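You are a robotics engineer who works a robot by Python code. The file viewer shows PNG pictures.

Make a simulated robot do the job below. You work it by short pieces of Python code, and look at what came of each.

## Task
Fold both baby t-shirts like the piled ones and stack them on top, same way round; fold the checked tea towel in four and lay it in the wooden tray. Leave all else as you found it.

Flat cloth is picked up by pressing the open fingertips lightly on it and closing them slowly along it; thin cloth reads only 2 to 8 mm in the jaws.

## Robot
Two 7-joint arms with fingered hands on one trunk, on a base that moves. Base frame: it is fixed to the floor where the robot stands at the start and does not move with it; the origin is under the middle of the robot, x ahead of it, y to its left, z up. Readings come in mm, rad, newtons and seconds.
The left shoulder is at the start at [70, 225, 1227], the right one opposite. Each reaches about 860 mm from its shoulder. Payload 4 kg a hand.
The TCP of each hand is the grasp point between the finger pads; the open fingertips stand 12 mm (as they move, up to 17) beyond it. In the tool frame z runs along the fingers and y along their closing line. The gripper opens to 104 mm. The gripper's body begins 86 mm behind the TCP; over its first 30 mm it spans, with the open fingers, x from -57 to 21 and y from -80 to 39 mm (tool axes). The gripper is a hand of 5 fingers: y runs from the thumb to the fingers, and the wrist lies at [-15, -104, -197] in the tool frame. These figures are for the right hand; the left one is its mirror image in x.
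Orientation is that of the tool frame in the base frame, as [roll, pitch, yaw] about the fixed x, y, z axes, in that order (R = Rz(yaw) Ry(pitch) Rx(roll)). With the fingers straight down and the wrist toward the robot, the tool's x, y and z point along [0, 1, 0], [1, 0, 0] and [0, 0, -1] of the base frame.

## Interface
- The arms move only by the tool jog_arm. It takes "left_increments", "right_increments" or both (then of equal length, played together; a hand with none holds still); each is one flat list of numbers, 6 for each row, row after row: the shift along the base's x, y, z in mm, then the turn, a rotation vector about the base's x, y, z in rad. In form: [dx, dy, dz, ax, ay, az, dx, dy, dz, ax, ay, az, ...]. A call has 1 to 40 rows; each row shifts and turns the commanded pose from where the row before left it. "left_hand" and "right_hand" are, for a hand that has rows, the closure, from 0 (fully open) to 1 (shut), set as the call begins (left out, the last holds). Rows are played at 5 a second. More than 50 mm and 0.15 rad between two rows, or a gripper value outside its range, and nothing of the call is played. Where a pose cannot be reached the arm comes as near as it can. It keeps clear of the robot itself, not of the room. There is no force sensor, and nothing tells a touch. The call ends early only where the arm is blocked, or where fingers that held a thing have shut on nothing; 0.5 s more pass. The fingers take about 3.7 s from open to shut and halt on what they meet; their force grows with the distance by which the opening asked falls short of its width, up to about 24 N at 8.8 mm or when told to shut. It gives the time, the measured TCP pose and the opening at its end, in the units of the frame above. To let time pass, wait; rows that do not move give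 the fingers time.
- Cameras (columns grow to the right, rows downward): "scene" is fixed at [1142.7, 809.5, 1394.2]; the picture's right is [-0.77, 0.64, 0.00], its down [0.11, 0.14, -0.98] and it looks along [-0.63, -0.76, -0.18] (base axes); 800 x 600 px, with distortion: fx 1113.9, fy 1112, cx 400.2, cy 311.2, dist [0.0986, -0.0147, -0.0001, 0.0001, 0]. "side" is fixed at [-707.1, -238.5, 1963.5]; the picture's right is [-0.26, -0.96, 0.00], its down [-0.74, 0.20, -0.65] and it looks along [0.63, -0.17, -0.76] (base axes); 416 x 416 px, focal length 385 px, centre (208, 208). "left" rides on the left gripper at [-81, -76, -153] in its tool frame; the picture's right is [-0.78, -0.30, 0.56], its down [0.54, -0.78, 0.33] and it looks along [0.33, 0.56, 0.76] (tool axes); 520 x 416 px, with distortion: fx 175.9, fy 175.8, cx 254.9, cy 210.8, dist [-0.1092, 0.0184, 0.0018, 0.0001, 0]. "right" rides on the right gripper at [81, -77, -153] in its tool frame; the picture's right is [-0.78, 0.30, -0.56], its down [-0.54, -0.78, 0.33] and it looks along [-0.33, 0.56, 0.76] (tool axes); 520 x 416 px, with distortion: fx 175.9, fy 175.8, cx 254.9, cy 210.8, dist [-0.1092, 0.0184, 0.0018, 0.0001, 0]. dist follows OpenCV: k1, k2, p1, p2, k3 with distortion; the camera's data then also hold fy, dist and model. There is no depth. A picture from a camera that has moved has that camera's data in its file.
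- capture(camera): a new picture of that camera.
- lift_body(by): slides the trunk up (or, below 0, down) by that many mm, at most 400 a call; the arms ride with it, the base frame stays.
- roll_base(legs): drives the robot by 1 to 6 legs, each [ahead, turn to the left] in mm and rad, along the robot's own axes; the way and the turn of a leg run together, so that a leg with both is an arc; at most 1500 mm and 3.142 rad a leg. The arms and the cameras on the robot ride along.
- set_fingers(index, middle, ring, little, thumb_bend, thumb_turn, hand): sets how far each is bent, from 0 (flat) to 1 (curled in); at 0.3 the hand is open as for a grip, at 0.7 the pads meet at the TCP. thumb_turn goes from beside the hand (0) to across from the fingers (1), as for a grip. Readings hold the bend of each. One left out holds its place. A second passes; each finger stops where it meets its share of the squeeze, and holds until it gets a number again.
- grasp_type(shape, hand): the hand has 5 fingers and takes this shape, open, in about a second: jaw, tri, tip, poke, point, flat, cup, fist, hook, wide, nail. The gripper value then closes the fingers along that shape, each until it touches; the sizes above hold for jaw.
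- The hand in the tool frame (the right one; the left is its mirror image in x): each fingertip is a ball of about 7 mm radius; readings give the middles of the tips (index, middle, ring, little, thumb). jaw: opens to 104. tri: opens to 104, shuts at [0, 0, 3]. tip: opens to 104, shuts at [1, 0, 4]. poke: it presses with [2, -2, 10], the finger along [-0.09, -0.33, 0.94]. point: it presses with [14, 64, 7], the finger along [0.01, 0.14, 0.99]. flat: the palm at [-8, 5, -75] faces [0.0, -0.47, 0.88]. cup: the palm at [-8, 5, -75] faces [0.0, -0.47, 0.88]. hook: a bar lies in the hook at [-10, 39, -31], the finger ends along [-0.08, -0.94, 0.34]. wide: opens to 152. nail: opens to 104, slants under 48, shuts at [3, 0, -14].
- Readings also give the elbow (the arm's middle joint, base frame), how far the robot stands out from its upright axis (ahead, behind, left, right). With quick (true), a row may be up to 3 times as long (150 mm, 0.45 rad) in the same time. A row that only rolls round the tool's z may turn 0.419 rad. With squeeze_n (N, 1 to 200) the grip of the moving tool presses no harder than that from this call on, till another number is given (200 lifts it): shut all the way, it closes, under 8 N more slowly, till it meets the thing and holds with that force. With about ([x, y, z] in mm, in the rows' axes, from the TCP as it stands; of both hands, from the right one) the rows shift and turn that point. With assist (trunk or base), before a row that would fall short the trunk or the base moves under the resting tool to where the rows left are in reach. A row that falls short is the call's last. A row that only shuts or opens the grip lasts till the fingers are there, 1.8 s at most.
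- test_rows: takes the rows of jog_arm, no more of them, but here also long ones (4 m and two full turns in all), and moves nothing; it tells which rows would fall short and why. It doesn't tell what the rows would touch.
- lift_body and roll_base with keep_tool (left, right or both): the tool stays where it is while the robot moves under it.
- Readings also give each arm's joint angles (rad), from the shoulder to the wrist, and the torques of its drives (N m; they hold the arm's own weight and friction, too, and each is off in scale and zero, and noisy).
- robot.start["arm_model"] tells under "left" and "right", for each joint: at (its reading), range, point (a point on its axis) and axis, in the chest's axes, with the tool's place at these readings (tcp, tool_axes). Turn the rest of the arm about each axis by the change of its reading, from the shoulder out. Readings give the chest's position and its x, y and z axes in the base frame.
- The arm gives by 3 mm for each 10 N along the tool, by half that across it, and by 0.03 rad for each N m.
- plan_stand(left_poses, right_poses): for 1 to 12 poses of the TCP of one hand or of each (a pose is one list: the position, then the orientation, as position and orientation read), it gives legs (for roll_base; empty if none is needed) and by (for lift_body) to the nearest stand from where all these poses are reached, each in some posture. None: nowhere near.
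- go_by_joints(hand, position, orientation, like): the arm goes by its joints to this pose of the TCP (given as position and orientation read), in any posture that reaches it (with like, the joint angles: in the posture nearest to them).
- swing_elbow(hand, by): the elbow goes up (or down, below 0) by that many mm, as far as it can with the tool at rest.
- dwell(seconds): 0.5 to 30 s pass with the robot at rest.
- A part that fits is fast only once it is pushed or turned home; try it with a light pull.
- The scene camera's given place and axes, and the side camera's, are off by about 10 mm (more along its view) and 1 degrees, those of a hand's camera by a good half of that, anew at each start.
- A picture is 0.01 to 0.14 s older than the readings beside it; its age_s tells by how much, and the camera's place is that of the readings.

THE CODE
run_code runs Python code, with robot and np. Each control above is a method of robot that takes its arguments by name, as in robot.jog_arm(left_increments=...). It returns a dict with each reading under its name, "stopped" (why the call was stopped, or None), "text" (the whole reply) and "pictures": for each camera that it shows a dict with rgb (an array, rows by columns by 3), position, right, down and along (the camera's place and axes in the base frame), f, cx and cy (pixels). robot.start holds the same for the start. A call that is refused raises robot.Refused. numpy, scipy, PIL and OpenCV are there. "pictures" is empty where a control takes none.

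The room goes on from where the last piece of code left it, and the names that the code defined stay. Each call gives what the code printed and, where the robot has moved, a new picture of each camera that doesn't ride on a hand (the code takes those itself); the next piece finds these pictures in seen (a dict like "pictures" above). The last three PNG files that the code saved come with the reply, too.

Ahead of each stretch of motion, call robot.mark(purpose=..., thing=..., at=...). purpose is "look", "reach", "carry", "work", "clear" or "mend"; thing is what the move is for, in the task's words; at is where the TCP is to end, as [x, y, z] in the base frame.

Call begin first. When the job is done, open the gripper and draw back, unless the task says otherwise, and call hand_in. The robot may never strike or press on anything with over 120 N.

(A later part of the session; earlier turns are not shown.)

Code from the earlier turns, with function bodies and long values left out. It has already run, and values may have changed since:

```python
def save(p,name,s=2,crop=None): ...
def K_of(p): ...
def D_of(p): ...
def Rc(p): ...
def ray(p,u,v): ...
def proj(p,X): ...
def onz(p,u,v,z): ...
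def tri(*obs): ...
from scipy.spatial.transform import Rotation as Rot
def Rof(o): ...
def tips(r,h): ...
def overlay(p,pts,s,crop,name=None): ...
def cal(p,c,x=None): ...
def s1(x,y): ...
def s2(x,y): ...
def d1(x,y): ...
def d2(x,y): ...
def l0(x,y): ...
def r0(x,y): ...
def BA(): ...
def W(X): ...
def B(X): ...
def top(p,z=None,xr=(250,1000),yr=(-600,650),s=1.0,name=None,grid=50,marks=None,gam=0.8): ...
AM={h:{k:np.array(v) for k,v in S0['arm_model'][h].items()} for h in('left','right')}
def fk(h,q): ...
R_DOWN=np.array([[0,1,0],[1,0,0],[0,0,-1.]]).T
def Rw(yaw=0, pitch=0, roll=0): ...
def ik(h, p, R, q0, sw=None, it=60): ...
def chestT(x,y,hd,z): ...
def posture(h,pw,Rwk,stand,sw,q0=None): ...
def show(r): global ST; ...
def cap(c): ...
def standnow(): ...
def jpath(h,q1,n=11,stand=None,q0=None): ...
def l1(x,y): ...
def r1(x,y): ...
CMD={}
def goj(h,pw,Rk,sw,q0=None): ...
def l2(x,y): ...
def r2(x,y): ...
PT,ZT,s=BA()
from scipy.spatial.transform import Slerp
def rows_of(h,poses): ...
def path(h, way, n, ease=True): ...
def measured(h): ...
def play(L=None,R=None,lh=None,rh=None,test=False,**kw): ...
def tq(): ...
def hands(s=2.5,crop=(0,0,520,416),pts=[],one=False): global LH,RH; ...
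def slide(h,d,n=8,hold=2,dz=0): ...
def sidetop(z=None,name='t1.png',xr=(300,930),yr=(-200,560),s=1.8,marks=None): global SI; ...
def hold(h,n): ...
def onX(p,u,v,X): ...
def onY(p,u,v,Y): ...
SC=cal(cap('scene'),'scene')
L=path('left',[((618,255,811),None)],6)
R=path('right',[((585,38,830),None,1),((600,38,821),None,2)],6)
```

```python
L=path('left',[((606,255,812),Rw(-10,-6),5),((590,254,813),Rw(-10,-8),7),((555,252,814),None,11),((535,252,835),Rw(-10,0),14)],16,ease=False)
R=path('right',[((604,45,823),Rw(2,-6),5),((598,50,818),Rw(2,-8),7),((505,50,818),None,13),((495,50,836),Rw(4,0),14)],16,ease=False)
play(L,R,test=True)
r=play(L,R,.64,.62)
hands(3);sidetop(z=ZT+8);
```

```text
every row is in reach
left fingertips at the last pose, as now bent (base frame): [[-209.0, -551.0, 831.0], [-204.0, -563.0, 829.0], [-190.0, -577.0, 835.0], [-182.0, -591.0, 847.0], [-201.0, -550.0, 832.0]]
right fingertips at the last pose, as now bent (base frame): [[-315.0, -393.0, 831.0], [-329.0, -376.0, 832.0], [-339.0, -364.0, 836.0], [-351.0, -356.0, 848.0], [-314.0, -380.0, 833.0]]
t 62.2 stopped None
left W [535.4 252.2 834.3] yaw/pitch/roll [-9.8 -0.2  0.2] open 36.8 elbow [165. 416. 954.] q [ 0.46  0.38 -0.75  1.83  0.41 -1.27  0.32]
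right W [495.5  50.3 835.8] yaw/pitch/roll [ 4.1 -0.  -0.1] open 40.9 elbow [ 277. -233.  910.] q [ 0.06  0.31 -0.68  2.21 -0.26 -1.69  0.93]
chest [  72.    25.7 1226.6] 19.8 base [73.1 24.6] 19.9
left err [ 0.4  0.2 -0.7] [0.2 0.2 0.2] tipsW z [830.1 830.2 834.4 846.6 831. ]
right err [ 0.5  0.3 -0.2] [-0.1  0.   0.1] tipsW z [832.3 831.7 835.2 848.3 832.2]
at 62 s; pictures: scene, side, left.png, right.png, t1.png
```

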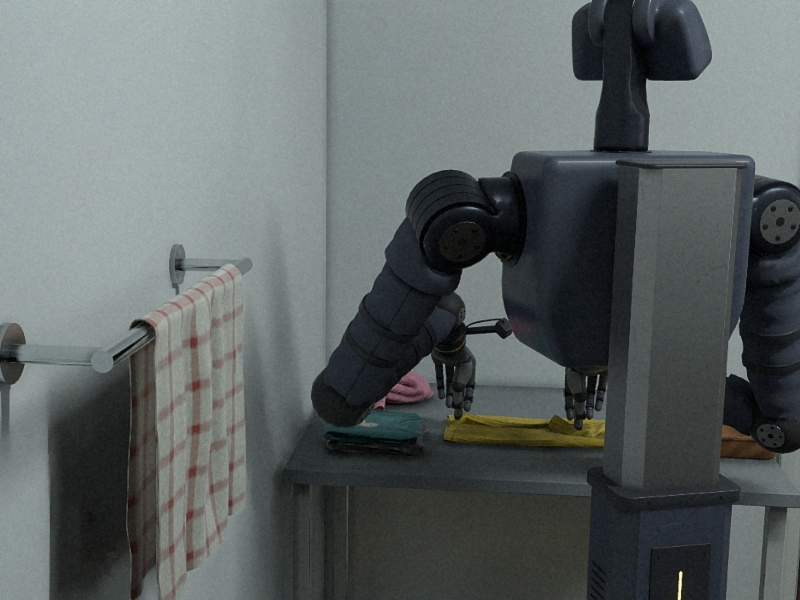

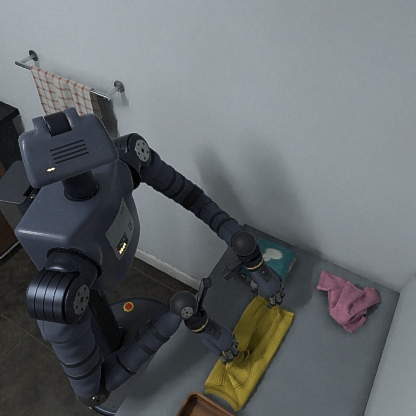

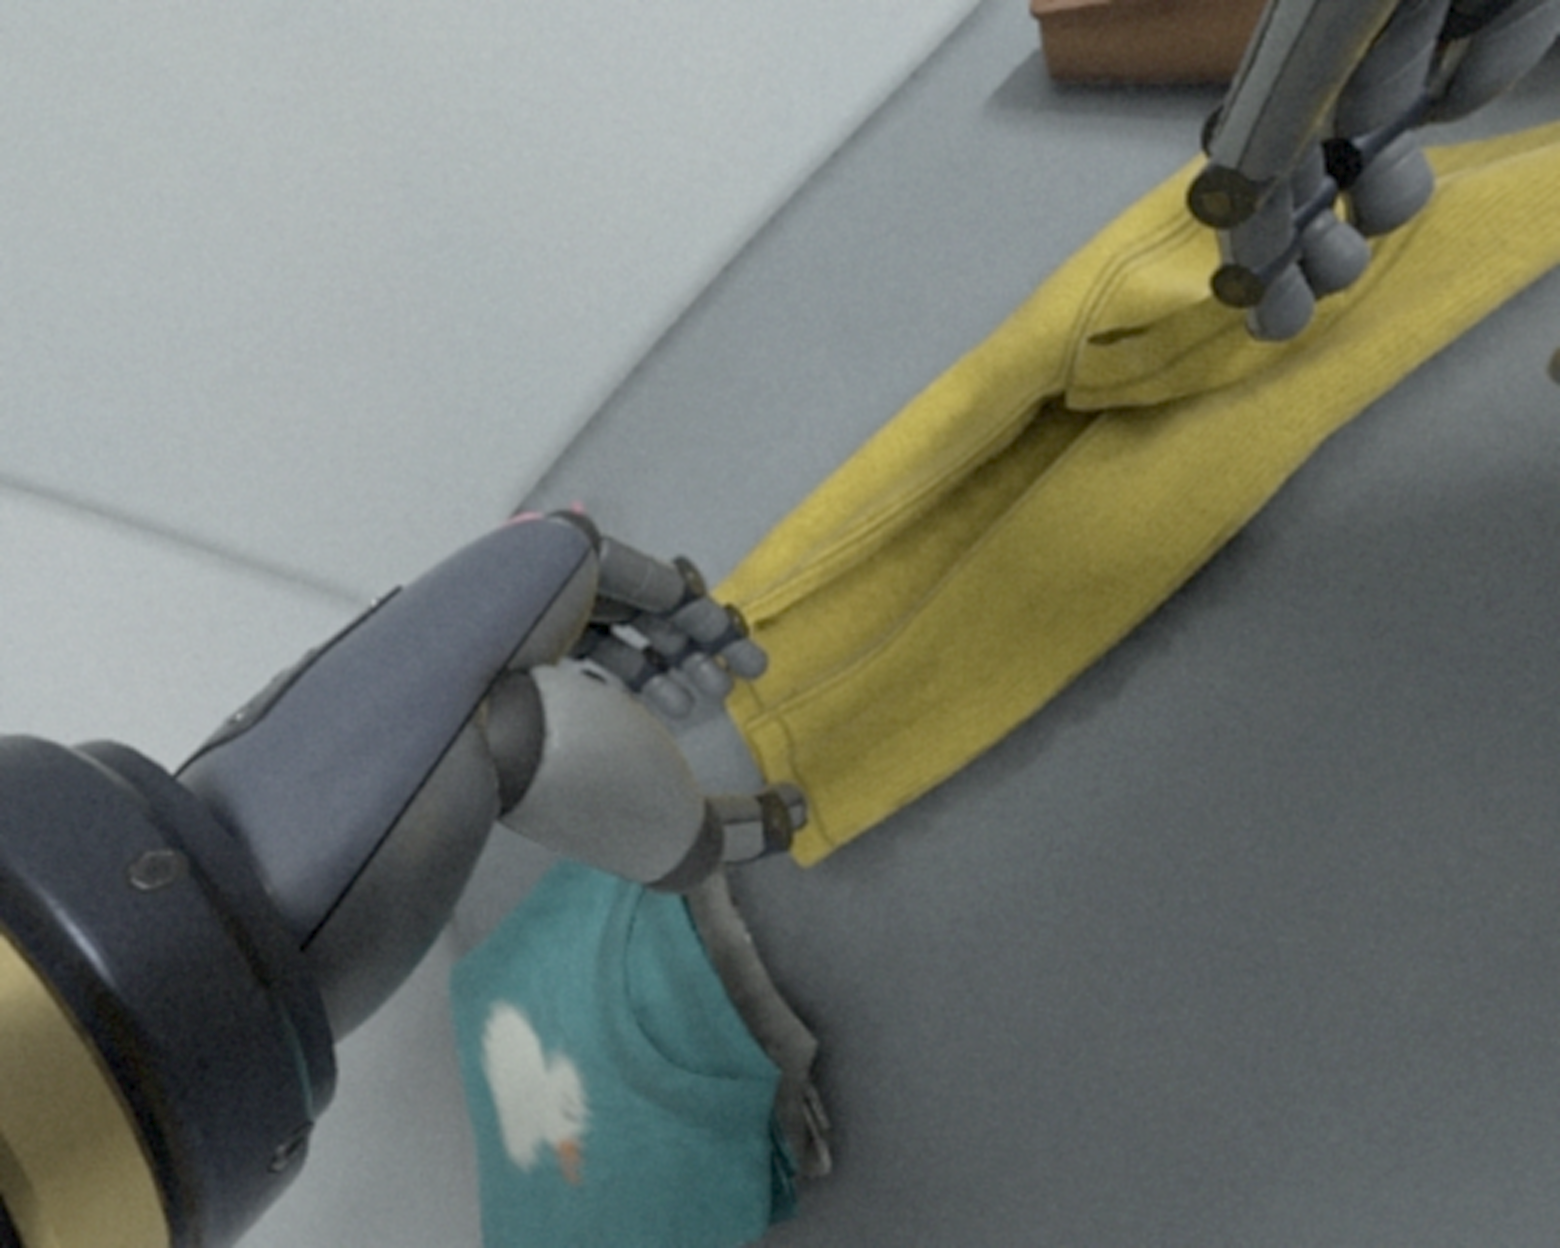

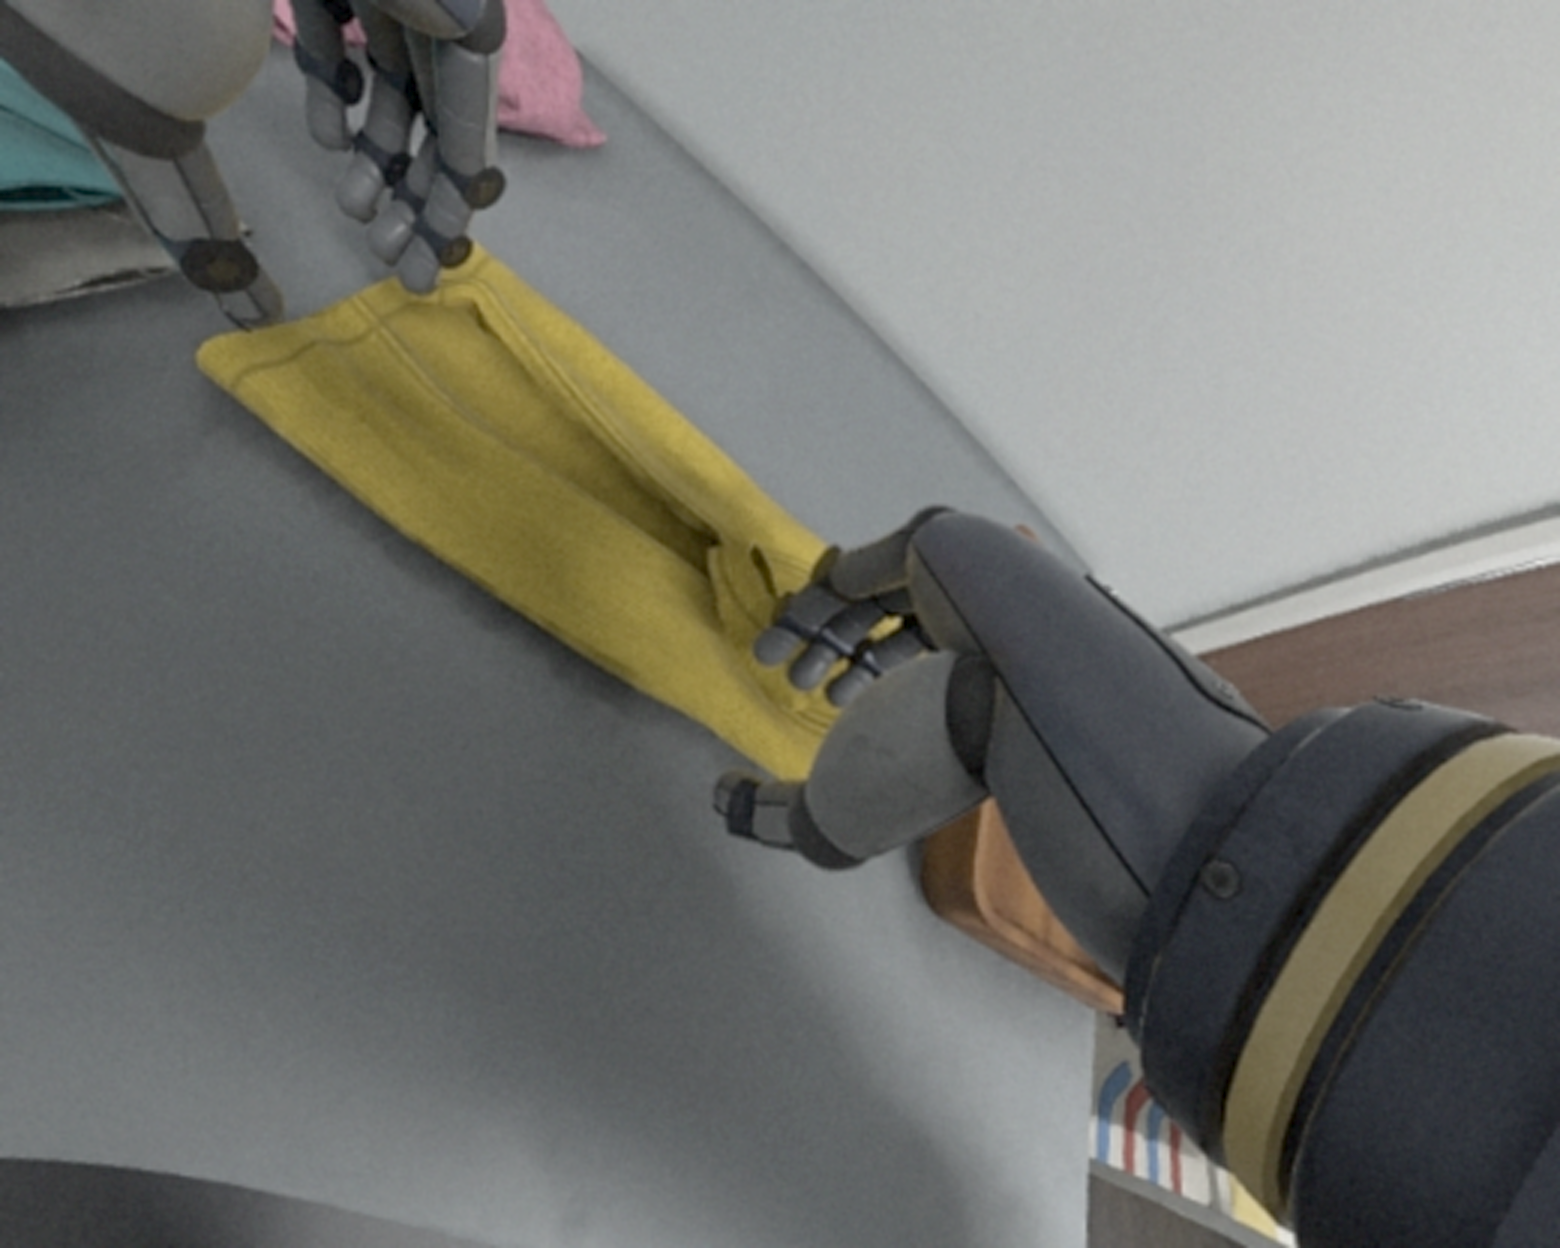

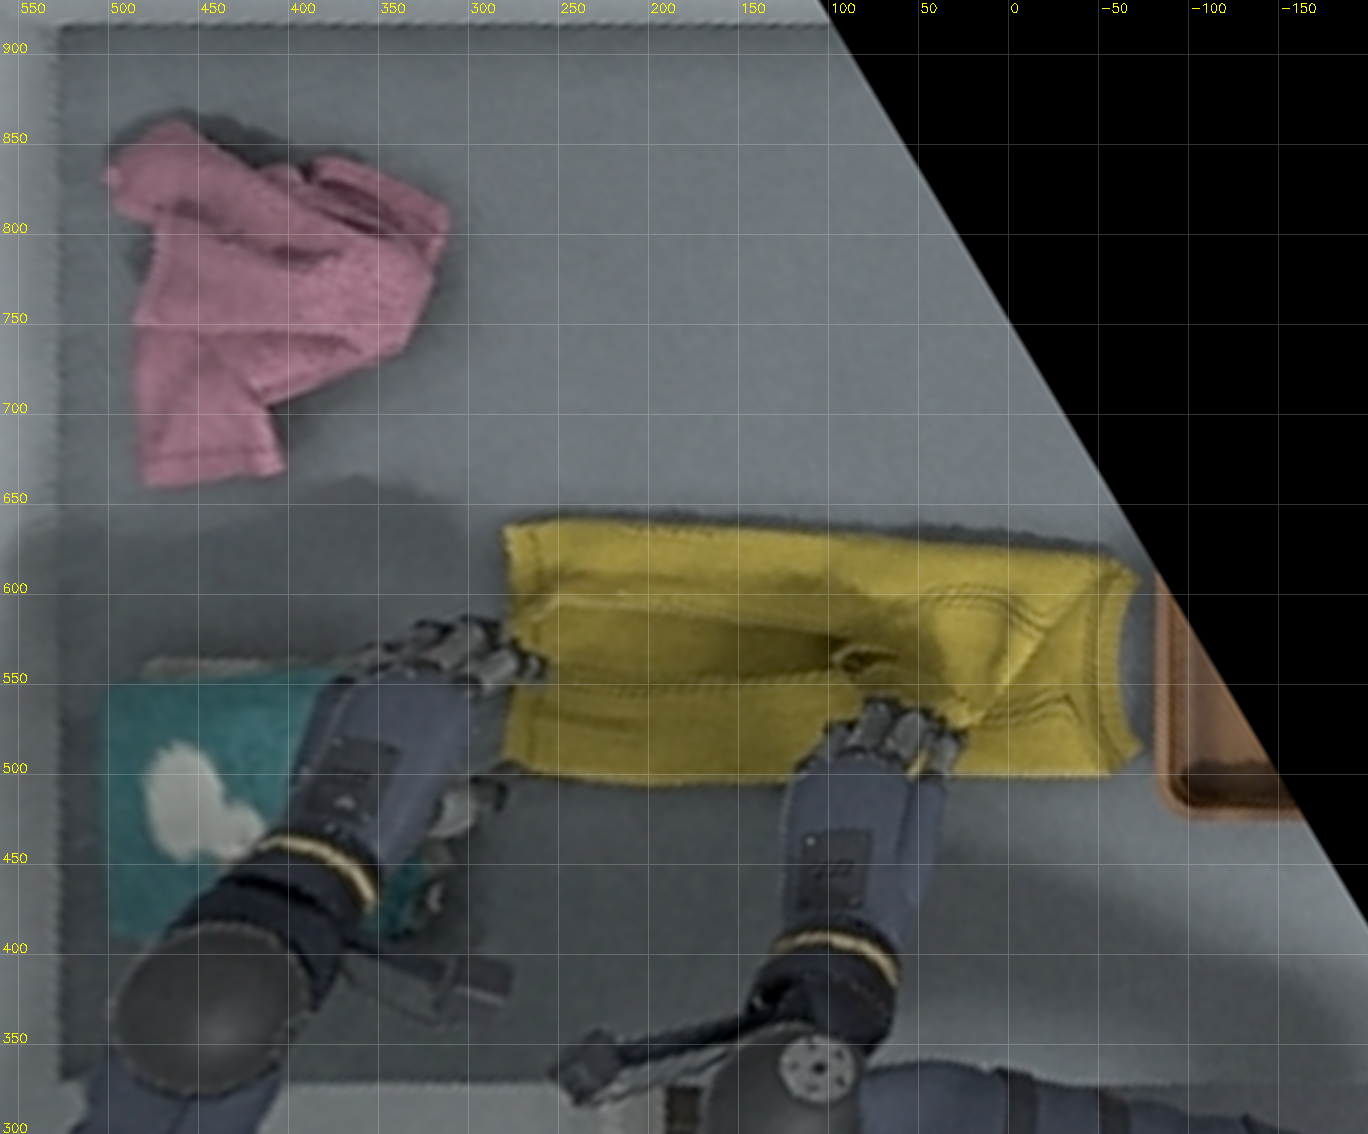

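```python
SC=cal(cap('scene'),'scene');overlay(SC,[],8,(430,370,620,470),'scene1.png')
overlay(SI,[],10,(195,290,305,416),'side1.png')
stn=standnow()
for pw,Rk in [((556,-20,795),Rw(-90)),((560,110,960),Rw(-90)),((565,240,830),Rw(-90)),((565,240,830),Rw(-90,20)),((530,330,1020),Rw(-90)),((530,330,1020),Rw(0)),((490,440,1000),Rw(90)),((490,355,850),Rw(90)),((565,240,795),Rw(90)),((490,440,1000),Rw(-90)),((490,355,850),Rw(-90))]:
    print(pw,np.round(Rot.from_matrix(Rk@R_DOWN.T).as_euler('xyz',degrees=True)))
    for sw in(0,20,40,60):
        q,e,E,Ec,Wc=posture('left',pw,Rk,stn,sw);print('  ',sw,q.round(2),round(e,1),E.round(0))
```

```text
(556, -20, 795) [  0.   0. -90.]
   0 [ 0.5  -0.4  -0.31  0.99  0.35 -1.53 -1.38] 83.4 [259. 190. 972.]
   20 [ 0.59 -0.4  -0.58  0.94  0.64 -1.42 -1.24] 2.3 [279. 192. 988.]
   40 [ 0.7  -0.29 -0.86  0.94  0.93 -1.31 -1.12] 0.0 [297. 230. 997.]
   60 [ 0.83 -0.21 -1.14  0.94  1.21 -1.17 -1.04] 0.0 [ 318.  263. 1018.]
(560, 110, 960) [  0.   0. -90.]
   0 [ 0.71 -0.34 -0.28  1.37  0.65 -2.   -1.17] 0.0 [ 304.  227. 1005.]
   20 [ 0.8  -0.14 -0.53  1.37  0.97 -1.83 -1.  ] 0.0 [ 311.  292. 1013.]
   40 [ 0.93  0.03 -0.8   1.37  1.25 -1.63 -0.9 ] 0.0 [ 320.  349. 1041.]
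   60 [ 1.11  0.15 -1.09  1.37  1.51 -1.41 -0.86] 0.0 [ 331.  393. 1088.]
(565, 240, 830) [  0.   0. -90.]
   0 [ 0.65 -0.15 -0.09  1.13  0.6  -1.86 -1.59] 0.0 [279. 286. 979.]
   20 [ 0.69  0.03 -0.39  1.13  0.92 -1.73 -1.45] 0.0 [272. 339. 984.]
   40 [ 0.79  0.18 -0.7   1.13  1.22 -1.56 -1.36] 0.0 [ 273.  387. 1006.]
   60 [ 0.93  0.3  -1.03  1.13  1.51 -1.38 -1.32] 0.0 [ 281.  426. 1043.]
(565, 240, 830) [  0. -20. -90.]
   0 [ 0.7  -0.06 -0.03  0.91  0.96 -1.83 -1.7 ] 0.0 [282. 319. 987.]
   20 [ 0.73  0.08 -0.35  0.91  1.28 -1.69 -1.63] 0.0 [273. 360. 993.]
   40 [ 0.8   0.21 -0.67  0.91  1.59 -1.53 -1.6 ] 0.0 [ 271.  398. 1011.]
   60 [ 0.91  0.31 -1.02  0.91  1.91 -1.38 -1.63] 0.0 [ 276.  429. 1040.]
(530, 330, 1020) [  0.   0. -90.]
   0 [ 0.9  -0.    0.02  1.4   0.87 -2.01 -1.32] 63.9 [ 315.  352. 1036.]
   20 [ 0.91  0.21 -0.28  1.41  1.22 -2.01 -1.17] 17.7 [ 290.  413. 1042.]
   40 [ 1.    0.41 -0.58  1.41  1.51 -1.88 -1.12] 0.0 [ 271.  467. 1075.]
   60 [ 1.17  0.57 -0.93  1.41  1.76 -1.65 -1.13] 0.0 [ 257.  508. 1126.]
(530, 330, 1020) [0. 0. 0.]
   0 [ 0.58 -0.07 -0.1   2.02  0.14 -1.97 -0.13] 0.0 [254. 305. 962.]
   20 [ 0.63  0.21 -0.3   2.02  0.42 -1.88  0.18] 0.0 [234. 391. 977.]
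   40 [ 0.76  0.47 -0.55  2.02  0.66 -1.72  0.45] 0.0 [ 218.  468. 1022.]
   60 [ 0.98  0.69 -0.87  2.02  0.84 -1.51  0.67] 0.0 [ 206.  525. 1091.]
(490, 440, 1000) [ 0.  0. 90.]
   0 [ 0.62 -0.11 -0.13  1.84 -0.8  -2.01  0.83] 27.7 [268. 295. 971.]
   20 [ 0.7   0.15 -0.37  1.85 -0.42 -2.01  1.13] 63.7 [258. 376. 987.]
   40 [ 0.83  0.38 -0.62  1.87  0.06 -2.01  1.52] 69.0 [ 250.  447. 1028.]
   60 [ 1.03  0.57 -0.93  1.85  0.52 -2.01  1.89] 50.2 [ 241.  502. 1089.]
(490, 355, 850) [ 0.  0. 90.]
   0 [ 0.29 -0.23 -0.25  1.71 -0.84 -1.88  1.2 ] 0.0 [191. 223. 925.]
   20 [ 0.38  0.01 -0.48  1.71 -0.53 -2.01  1.42] 8.9 [194. 302. 927.]
   40 [ 0.53  0.21 -0.74  1.71 -0.16 -2.01  1.72] 25.5 [207. 375. 953.]
   60 [ 0.73  0.38 -1.04  1.71  0.24 -2.01  2.04] 21.9 [ 229.  434. 1000.]
(565, 240, 795) [ 0.  0. 90.]
   0 [ 0.42 -0.4  -0.31  1.17 -0.91 -1.75  1.55] 26.9 [240. 183. 960.]
   20 [ 0.51 -0.28 -0.57  1.17 -0.59 -1.88  1.7 ] 0.0 [254. 223. 961.]
   40 [ 0.63 -0.14 -0.84  1.17 -0.23 -1.96  1.9 ] 0.0 [272. 273. 973.]
   60 [ 0.79 -0.04 -1.13  1.17  0.14 -1.97  2.11] 0.0 [ 296.  315. 1001.]
(490, 440, 1000) [  0.   0. -90.]
   0 [ 0.89  0.18  0.17  1.32  0.84 -2.01 -1.56] 89.9 [ 289.  410. 1039.]
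   20 [ 0.87  0.38 -0.14  1.33  1.22 -2.01 -1.4 ] 40.1 [ 252.  459. 1043.]
   40 [ 0.93  0.58 -0.46  1.34  1.52 -1.98 -1.35] 0.0 [ 223.  505. 1073.]
   60 [ 1.09  0.75 -0.84  1.34  1.79 -1.76 -1.37] 0.0 [ 204.  541. 1122.]
(490, 355, 850) [  0.   0. -90.]
   0 [ 0.55  0.05  0.04  1.39  0.72 -2.01 -1.66] 20.1 [232. 343. 956.]
   20 [ 0.57  0.27 -0.24  1.39  1.05 -1.92 -1.5 ] 0.0 [210. 403. 968.]
   40 [ 0.66  0.47 -0.54  1.39  1.34 -1.71 -1.42] 0.0 [ 198.  459. 1000.]
   60 [ 0.82  0.63 -0.91  1.39  1.6  -1.48 -1.39] 0.0 [ 198.  504. 1048.]
at 62 s; pictures: scene1.png, side1.png
```

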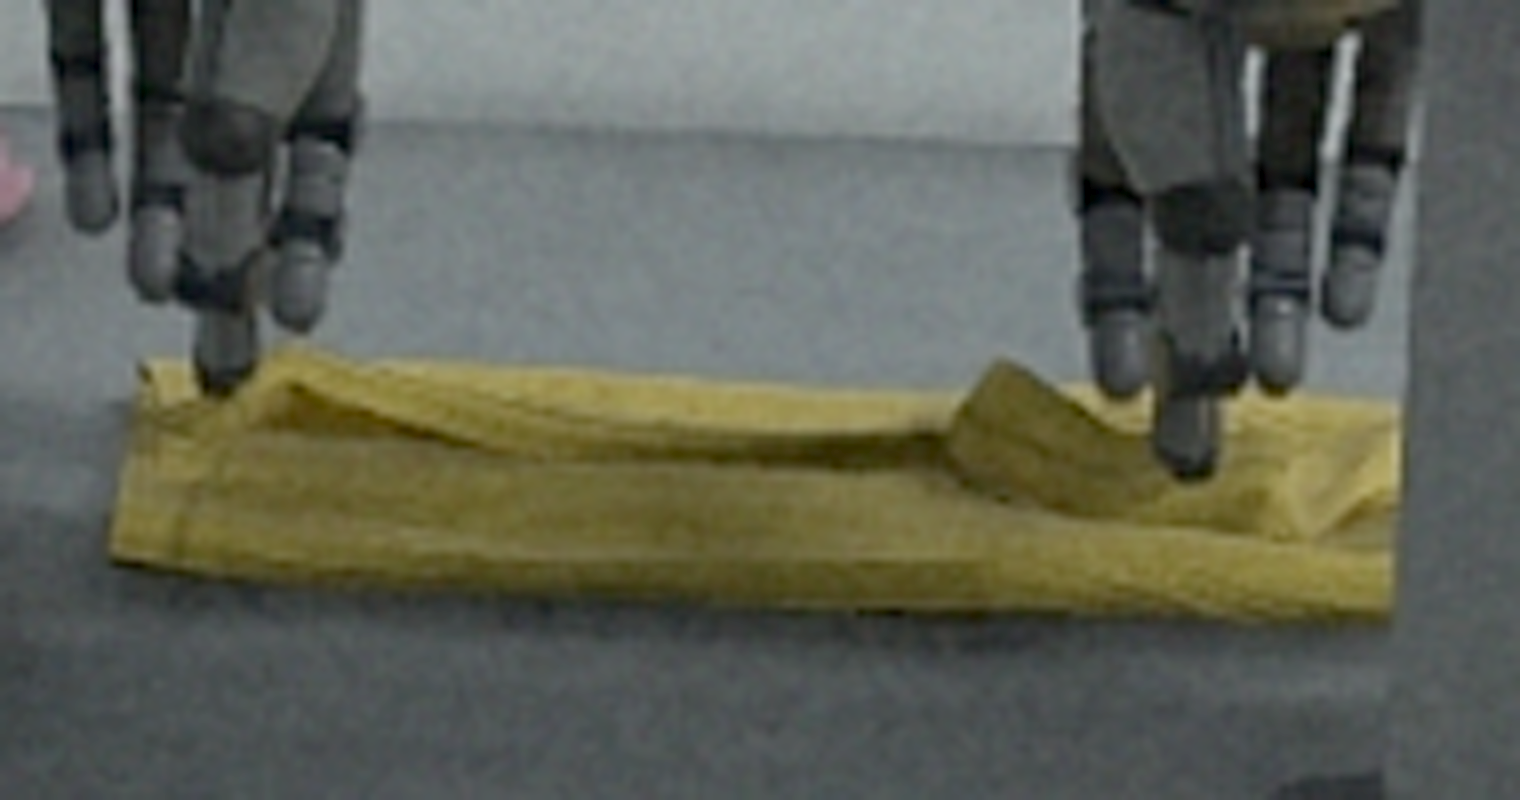

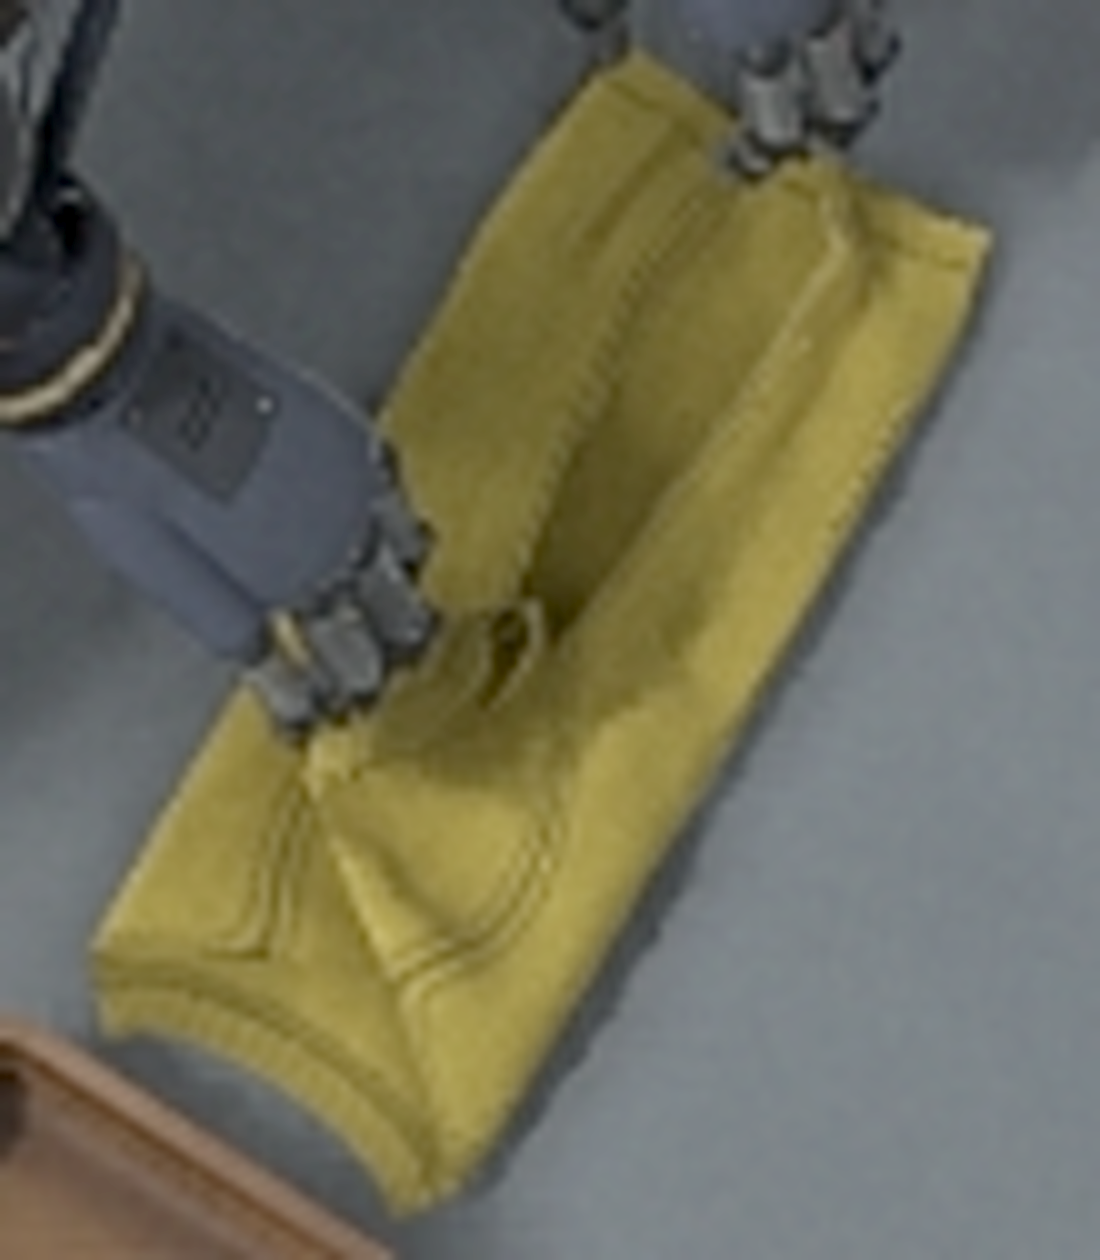

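```python
def aik(h,p,R,sw):
    q,e=ik(h,p,R,[.4,.3,-.4,1.6,0,-1.2,0],sw,it=40);return q,e
def feas(h,poses,stand,sws=(0,15,30,45,60,75),ymax=485):
    c,Rc_=chestT(*stand);out=[]
    for pw,Rk in poses:
        s=''
        for sw in sws:
            q,e=aik(h,Rc_.T@(np.array(pw,float)-c),Rc_.T@Rk,sw)
            E=c+Rc_@fk(h,q)[2][3]
            m=np.minimum(q-AM[h]['range'][:,0],AM[h]['range'][:,1]-q).min()
            s+='.' if e>1 else ('w' if E[1]>ymax else ('o' if m<.12 else 'X'))
        out.append(s)
    return ' '.join(out)
A=[((565,240,795),Rw(-90)),((565,190,950),Rw(-90,10)),((540,280,970),Rw(0,15)),((487,450,965),Rw(90,15)),((487,350,845),Rw(90))]
Bb=[((565,240,795),Rw(90)),((565,190,950),Rw(90,10)),((540,280,970),Rw(0,15)),((487,450,965),Rw(-90,0)),((487,350,845),Rw(-90))]
C=[((556,-20,795),Rw(90)),((560,110,940),Rw(90)),((565,240,820),Rw(90))]
for st in [(71,25,20,1227),(71,25,20,1327),(71,25,20,1400),(130,47,20,1327),(130,47,20,1400)]:
    print(st);print('  A',feas('left',A,st));print('  B',feas('left',Bb,st));print('  C',feas('right',C,st));print('  CL',feas('left',[(p,Rw(-90)) for p,_ in C],st))
```

```text
(71, 25, 20, 1227)
  A XXXXXX oXXXXX XXXXww X..... Xo....
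  B .ooooo ...... XXXXww ...www .oXXww
  C XXXXXX oXXXXX XXXXXX
  CL ..oXXX oXXXXX XXXXXX
(71, 25, 20, 1327)
  A XXXXXX XXXXXX XXXXXw XXo... XXXXXX
  B .oXXXX ...... XXXXXw ..owww XXXXXw
  C XXXXXX XXXXXX XXXXXX
  CL .....o oXXXXX XXXXXX
(71, 25, 20, 1400)
  A ...... XXXXXX XXXXXw XXXooo XXXXXX
  B ...... ...ooo XXXXXw oXXXww XXXXXX
  C XXXXXX XXXXXX XXXXXX
  CL ...... oXXXXX ......
(130, 47, 20, 1327)
  A XXXXXX oXXXXw XXXXww Xo.... XXoooo
  B .oXXXX ...... XXXXww ..wwww oXXXww
  C XXXXXX XXXXXX XXXXXX
  CL ..ooXX oXXXXX XXXXXX
(130, 47, 20, 1400)
  A XXXXXX XXXXXX XXXXXw XXXo.. XXXXXX
  B .ooXXX ..o... XXXXXw .oXwww XXXXXw
  C XXXXXX XXXXXX XXXXXX
  CL ...... oXXXXX XXXXXX
at 62 s; pictures: none, as the robot has not moved
```

```python
X,e=tri((SC,430+1000/8-.5,370+362/8-.5),(SI,195+530/10-.5,290+600/10-.5),(LH,1093/3-.5,337/3-.5));print(W(X),e)
R=path('right',[((540,70,855),Rw(6),3),((605,80,848),Rw(8),6),((615,82,820),Rw(8),8),((585,82,817),None,10),((500,78,816),None,15),((485,70,830),None,16.5)],18,ease=False)
L=path('left',[((530,275,850),Rw(-25))],18)
robot.mark(purpose='mend',thing='yellow baby t-shirt',at=B([485,70,830]).tolist())
r=play(L,R)
robot.mark(purpose='reach',thing='yellow baby t-shirt',at=B([556,-20,900]).tolist())
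def lift(by,**kw):
    r=robot.lift_body(by=by,**kw);show(r)
    if not kw:
        for h in CMD: CMD[h]=(CMD[h][0]+[0,0,by],CMD[h][1])
    return r
r=lift(100)
hands(3);SC=cal(cap('scene'),'scene');overlay(SC,[],8,(430,370,620,470),'scene1.png');
```

```text
[566.188  82.655 824.9  ] [2.4, 2.3, 2.1]
t 66.3 stopped None
left W [530.3 274.7 849.4] yaw/pitch/roll [-24.8  -0.2   0.1] open 36.8 elbow [164. 451. 977.] q [ 0.53  0.49 -0.74  1.81  0.71 -1.2   0.02]
right W [484.5  70.4 830.2] yaw/pitch/roll [ 8.1 -0.   0. ] open 40.9 elbow [ 271. -223.  908.] q [ 0.06  0.28 -0.71  2.18 -0.27 -1.66  0.9 ]
chest [  71.1   25.7 1227.1] 19.8 base [73.1 24.6] 20.0
left err [ 0.3 -0.3 -0.6] [0.2 0.1 0.2] tipsW z [845.2 845.3 849.5 861.7 846.1]
right err [-0.5  0.4  0.2] [-0.   0.   0.1] tipsW z [826.7 826.1 829.6 842.6 826.6]
t 68.0 stopped None
left W [530.  275.2 948.2] yaw/pitch/roll [-24.8  -0.2   0.1] open 36.8 elbow [ 164.  452. 1077.] q [ 0.52  0.49 -0.74  1.81  0.72 -1.2   0.02]
right W [485.   70.4 929.2] yaw/pitch/roll [ 8.1 -0.1  0. ] open 40.9 elbow [ 275. -225. 1008.] q [ 0.07  0.28 -0.72  2.18 -0.27 -1.66  0.91]
chest [  71.2   25.8 1326.8] 19.8 base [73.1 24.6] 19.9
at 68 s; pictures: scene, side, left.png, right.png, scene1.png
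```

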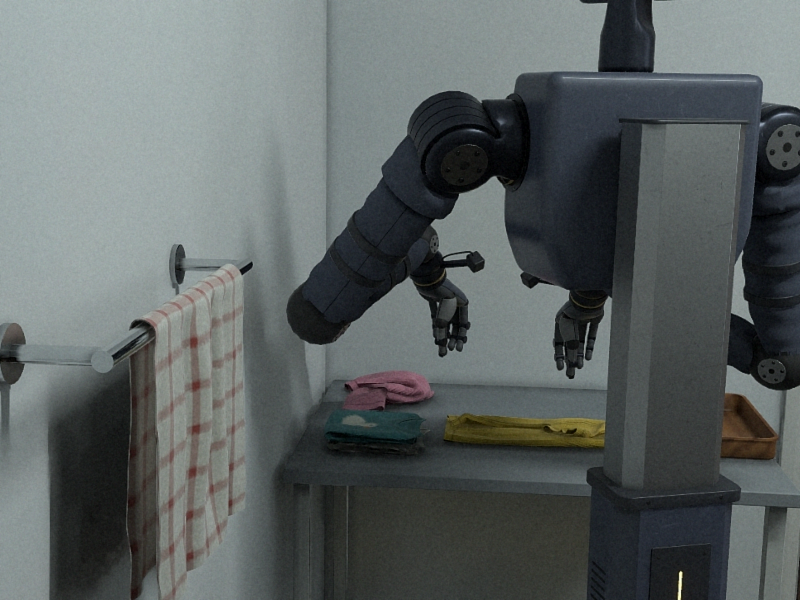

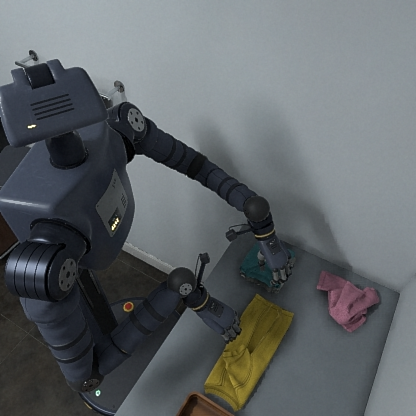

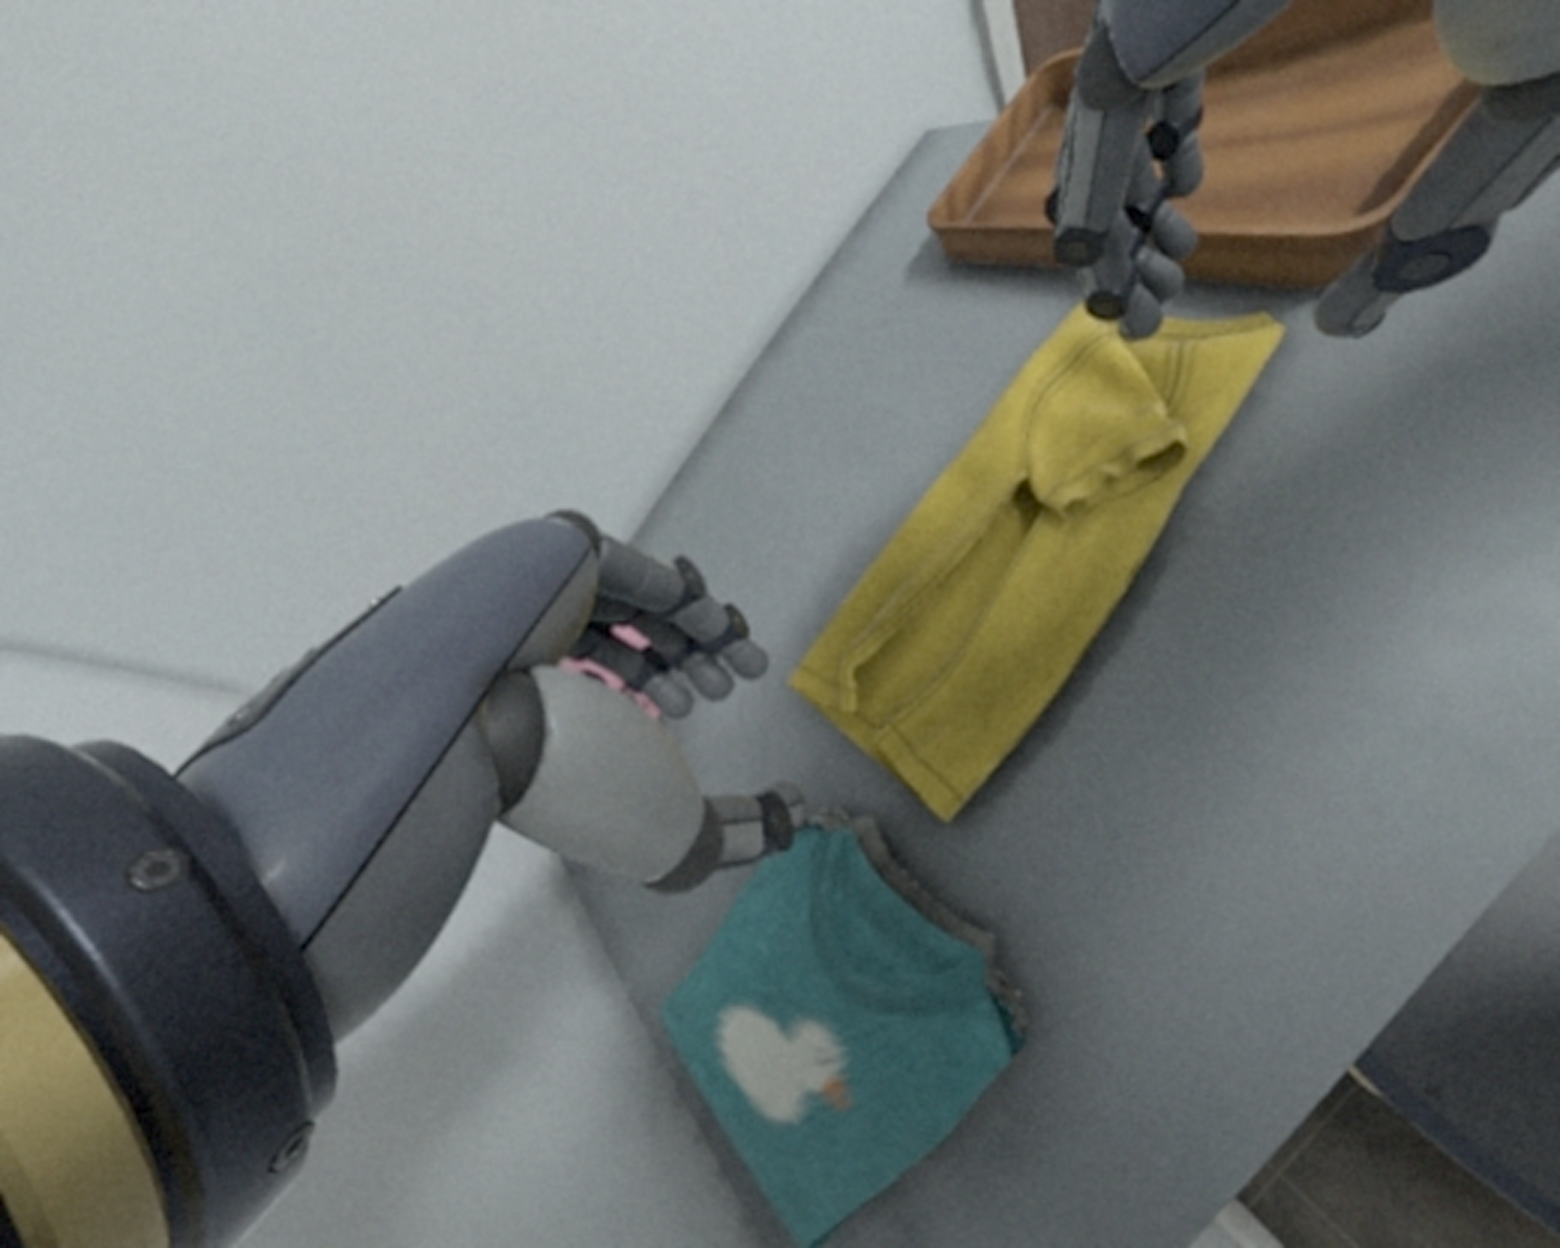

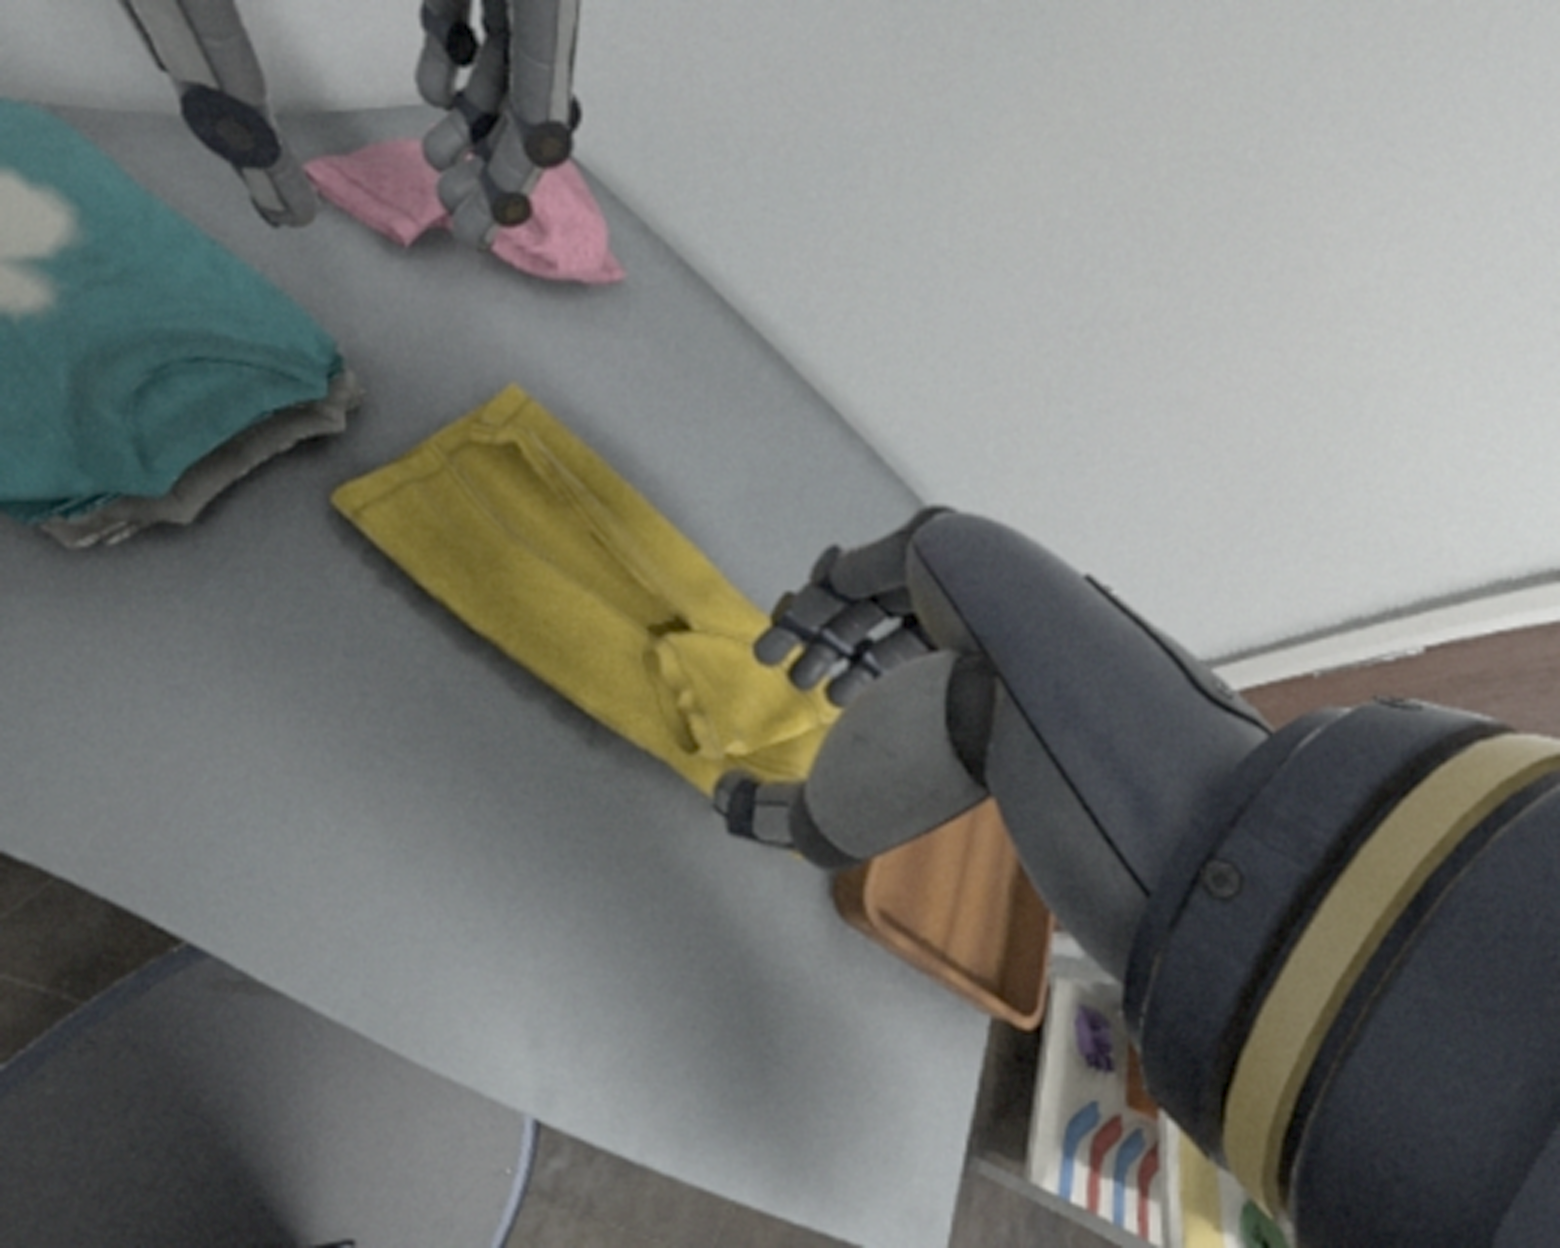

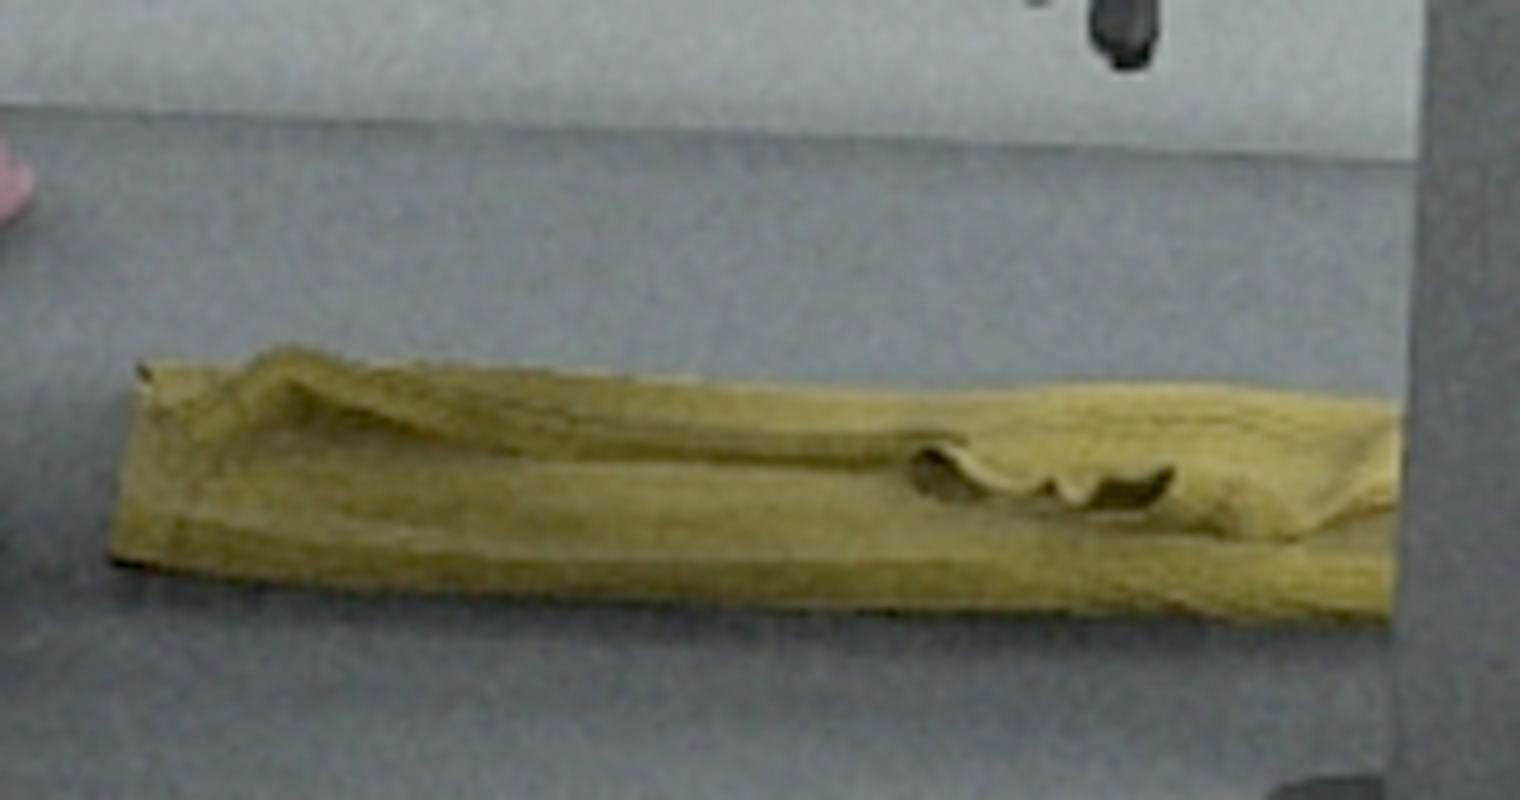

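```python
def simarm(h,q0,poses,stand,k=0.0,wts=None,qn=None):
    c,Rc_=chestT(*stand);q=np.array(q0,float);out=[];lo,hi=AM[h]['range'].T
    Wi=np.diag(np.ones(7) if wts is None else wts)
    qn=(lo+hi)/2 if qn is None else qn
    for pw,Rk in poses:
        p=Rc_.T@(np.array(pw,float)-c);R=Rc_.T@Rk
        for it in range(4):
            t,Rt,ps,ax=fk(h,q)
            er=np.concatenate([p-t,200*Rot.from_matrix(R@Rt.T).as_rotvec()]);J=np.vstack([np.cross(ax,t-ps).T,200*ax.T])
            Jp=Wi@J.T@np.linalg.inv(J@Wi@J.T+4*np.eye(6));dq=Jp@er
            if it==0 and k: dq+=(np.eye(7)-Jp@J)@(k*(qn-q))
            q=q+dq
        out.append((q.copy(),c+Rc_@fk(h,q)[2][3]))
    return out
def line(a,Ra,b,Rb,n):
    u=np.arange(1,n+1)/n;return list(zip(np.array(a)+np.outer(u,np.array(b)-np.array(a)),Slerp([0,1],Rot.from_matrix([Ra,Rb]))(u).as_matrix()))
st0=(71,25.5,19.8,1227)
cases=[('left',[0.14,0.18,-0.39,2.2,0.24,-1.6,0.06],(455,255,890),-8,(457,255,815),-8,10,(68,345,907)),
('left',[0.2,0.24,-0.52,1.88,0.25,-1.28,0.12],(507,253,807),-8,(675,255,835),-5,14,(274,362,996)),
('left',[0.72,0.12,-0.75,1.2,0.43,-1.06,0.2],(668,255,812),-7,(603,255,809),-10,12,(212,389,963)),
('left',[0.6,0.22,-0.75,1.44,0.44,-1.12,0.2],(618,255,811),-10,(535,252,835),-10,16,(165,416,954)),
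('left',[0.46,0.38,-0.75,1.83,0.41,-1.27,0.32],(535,252,835),-10,(530,275,850),-25,18,(164,451,977)),
('right',[0.1,0.31,-0.52,2.02,-0.12,-1.48,0.78],(560,40,809),8,(735,44,838),20,14,(412,-200,965)),
('right',[0.44,0.39,-0.45,1.61,0.26,-1.26,0.46],(706,36,826),20,(562,38,819),2,12,(303,-231,916)),
('right',[-0.12,0.27,-0.79,2.46,-0.46,-1.81,0.86],(405,40,870),8,(392,38,815),8,10,(193,-270,915))]
for h,q0,a,ya,b,yb,n,E in cases:
    print(h,E,[simarm(h,q0,line(a,Rw(ya),b,Rw(yb),n),st0,k)[-1][1].round(0) for k in(0,.005,.02)])
```

```text
left (68, 345, 907) [array([ 68., 327., 903.]), array([ 68., 332., 904.]), array([ 70., 348., 908.])]
left (274, 362, 996) [array([269., 321., 978.]), array([269., 323., 979.]), array([270., 329., 981.])]
left (212, 389, 963) [array([213., 390., 964.]), array([212., 389., 963.]), array([212., 386., 961.])]
left (165, 416, 954) [array([163., 412., 952.]), array([163., 412., 951.]), array([163., 412., 951.])]
left (164, 451, 977) [array([163., 452., 978.]), array([164., 453., 978.]), array([164., 455., 981.])]
right (412, -200, 965) [array([ 412., -203.,  966.]), array([ 412., -202.,  966.]), array([ 411., -201.,  965.])]
right (303, -231, 916) [array([ 296., -224.,  913.]), array([ 295., -224.,  913.]), array([ 293., -222.,  912.])]
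right (193, -270, 915) [array([ 195., -270.,  915.]), array([ 191., -269.,  915.]), array([ 181., -265.,  914.])]
at 68 s; pictures: none, as the robot has not moved
```

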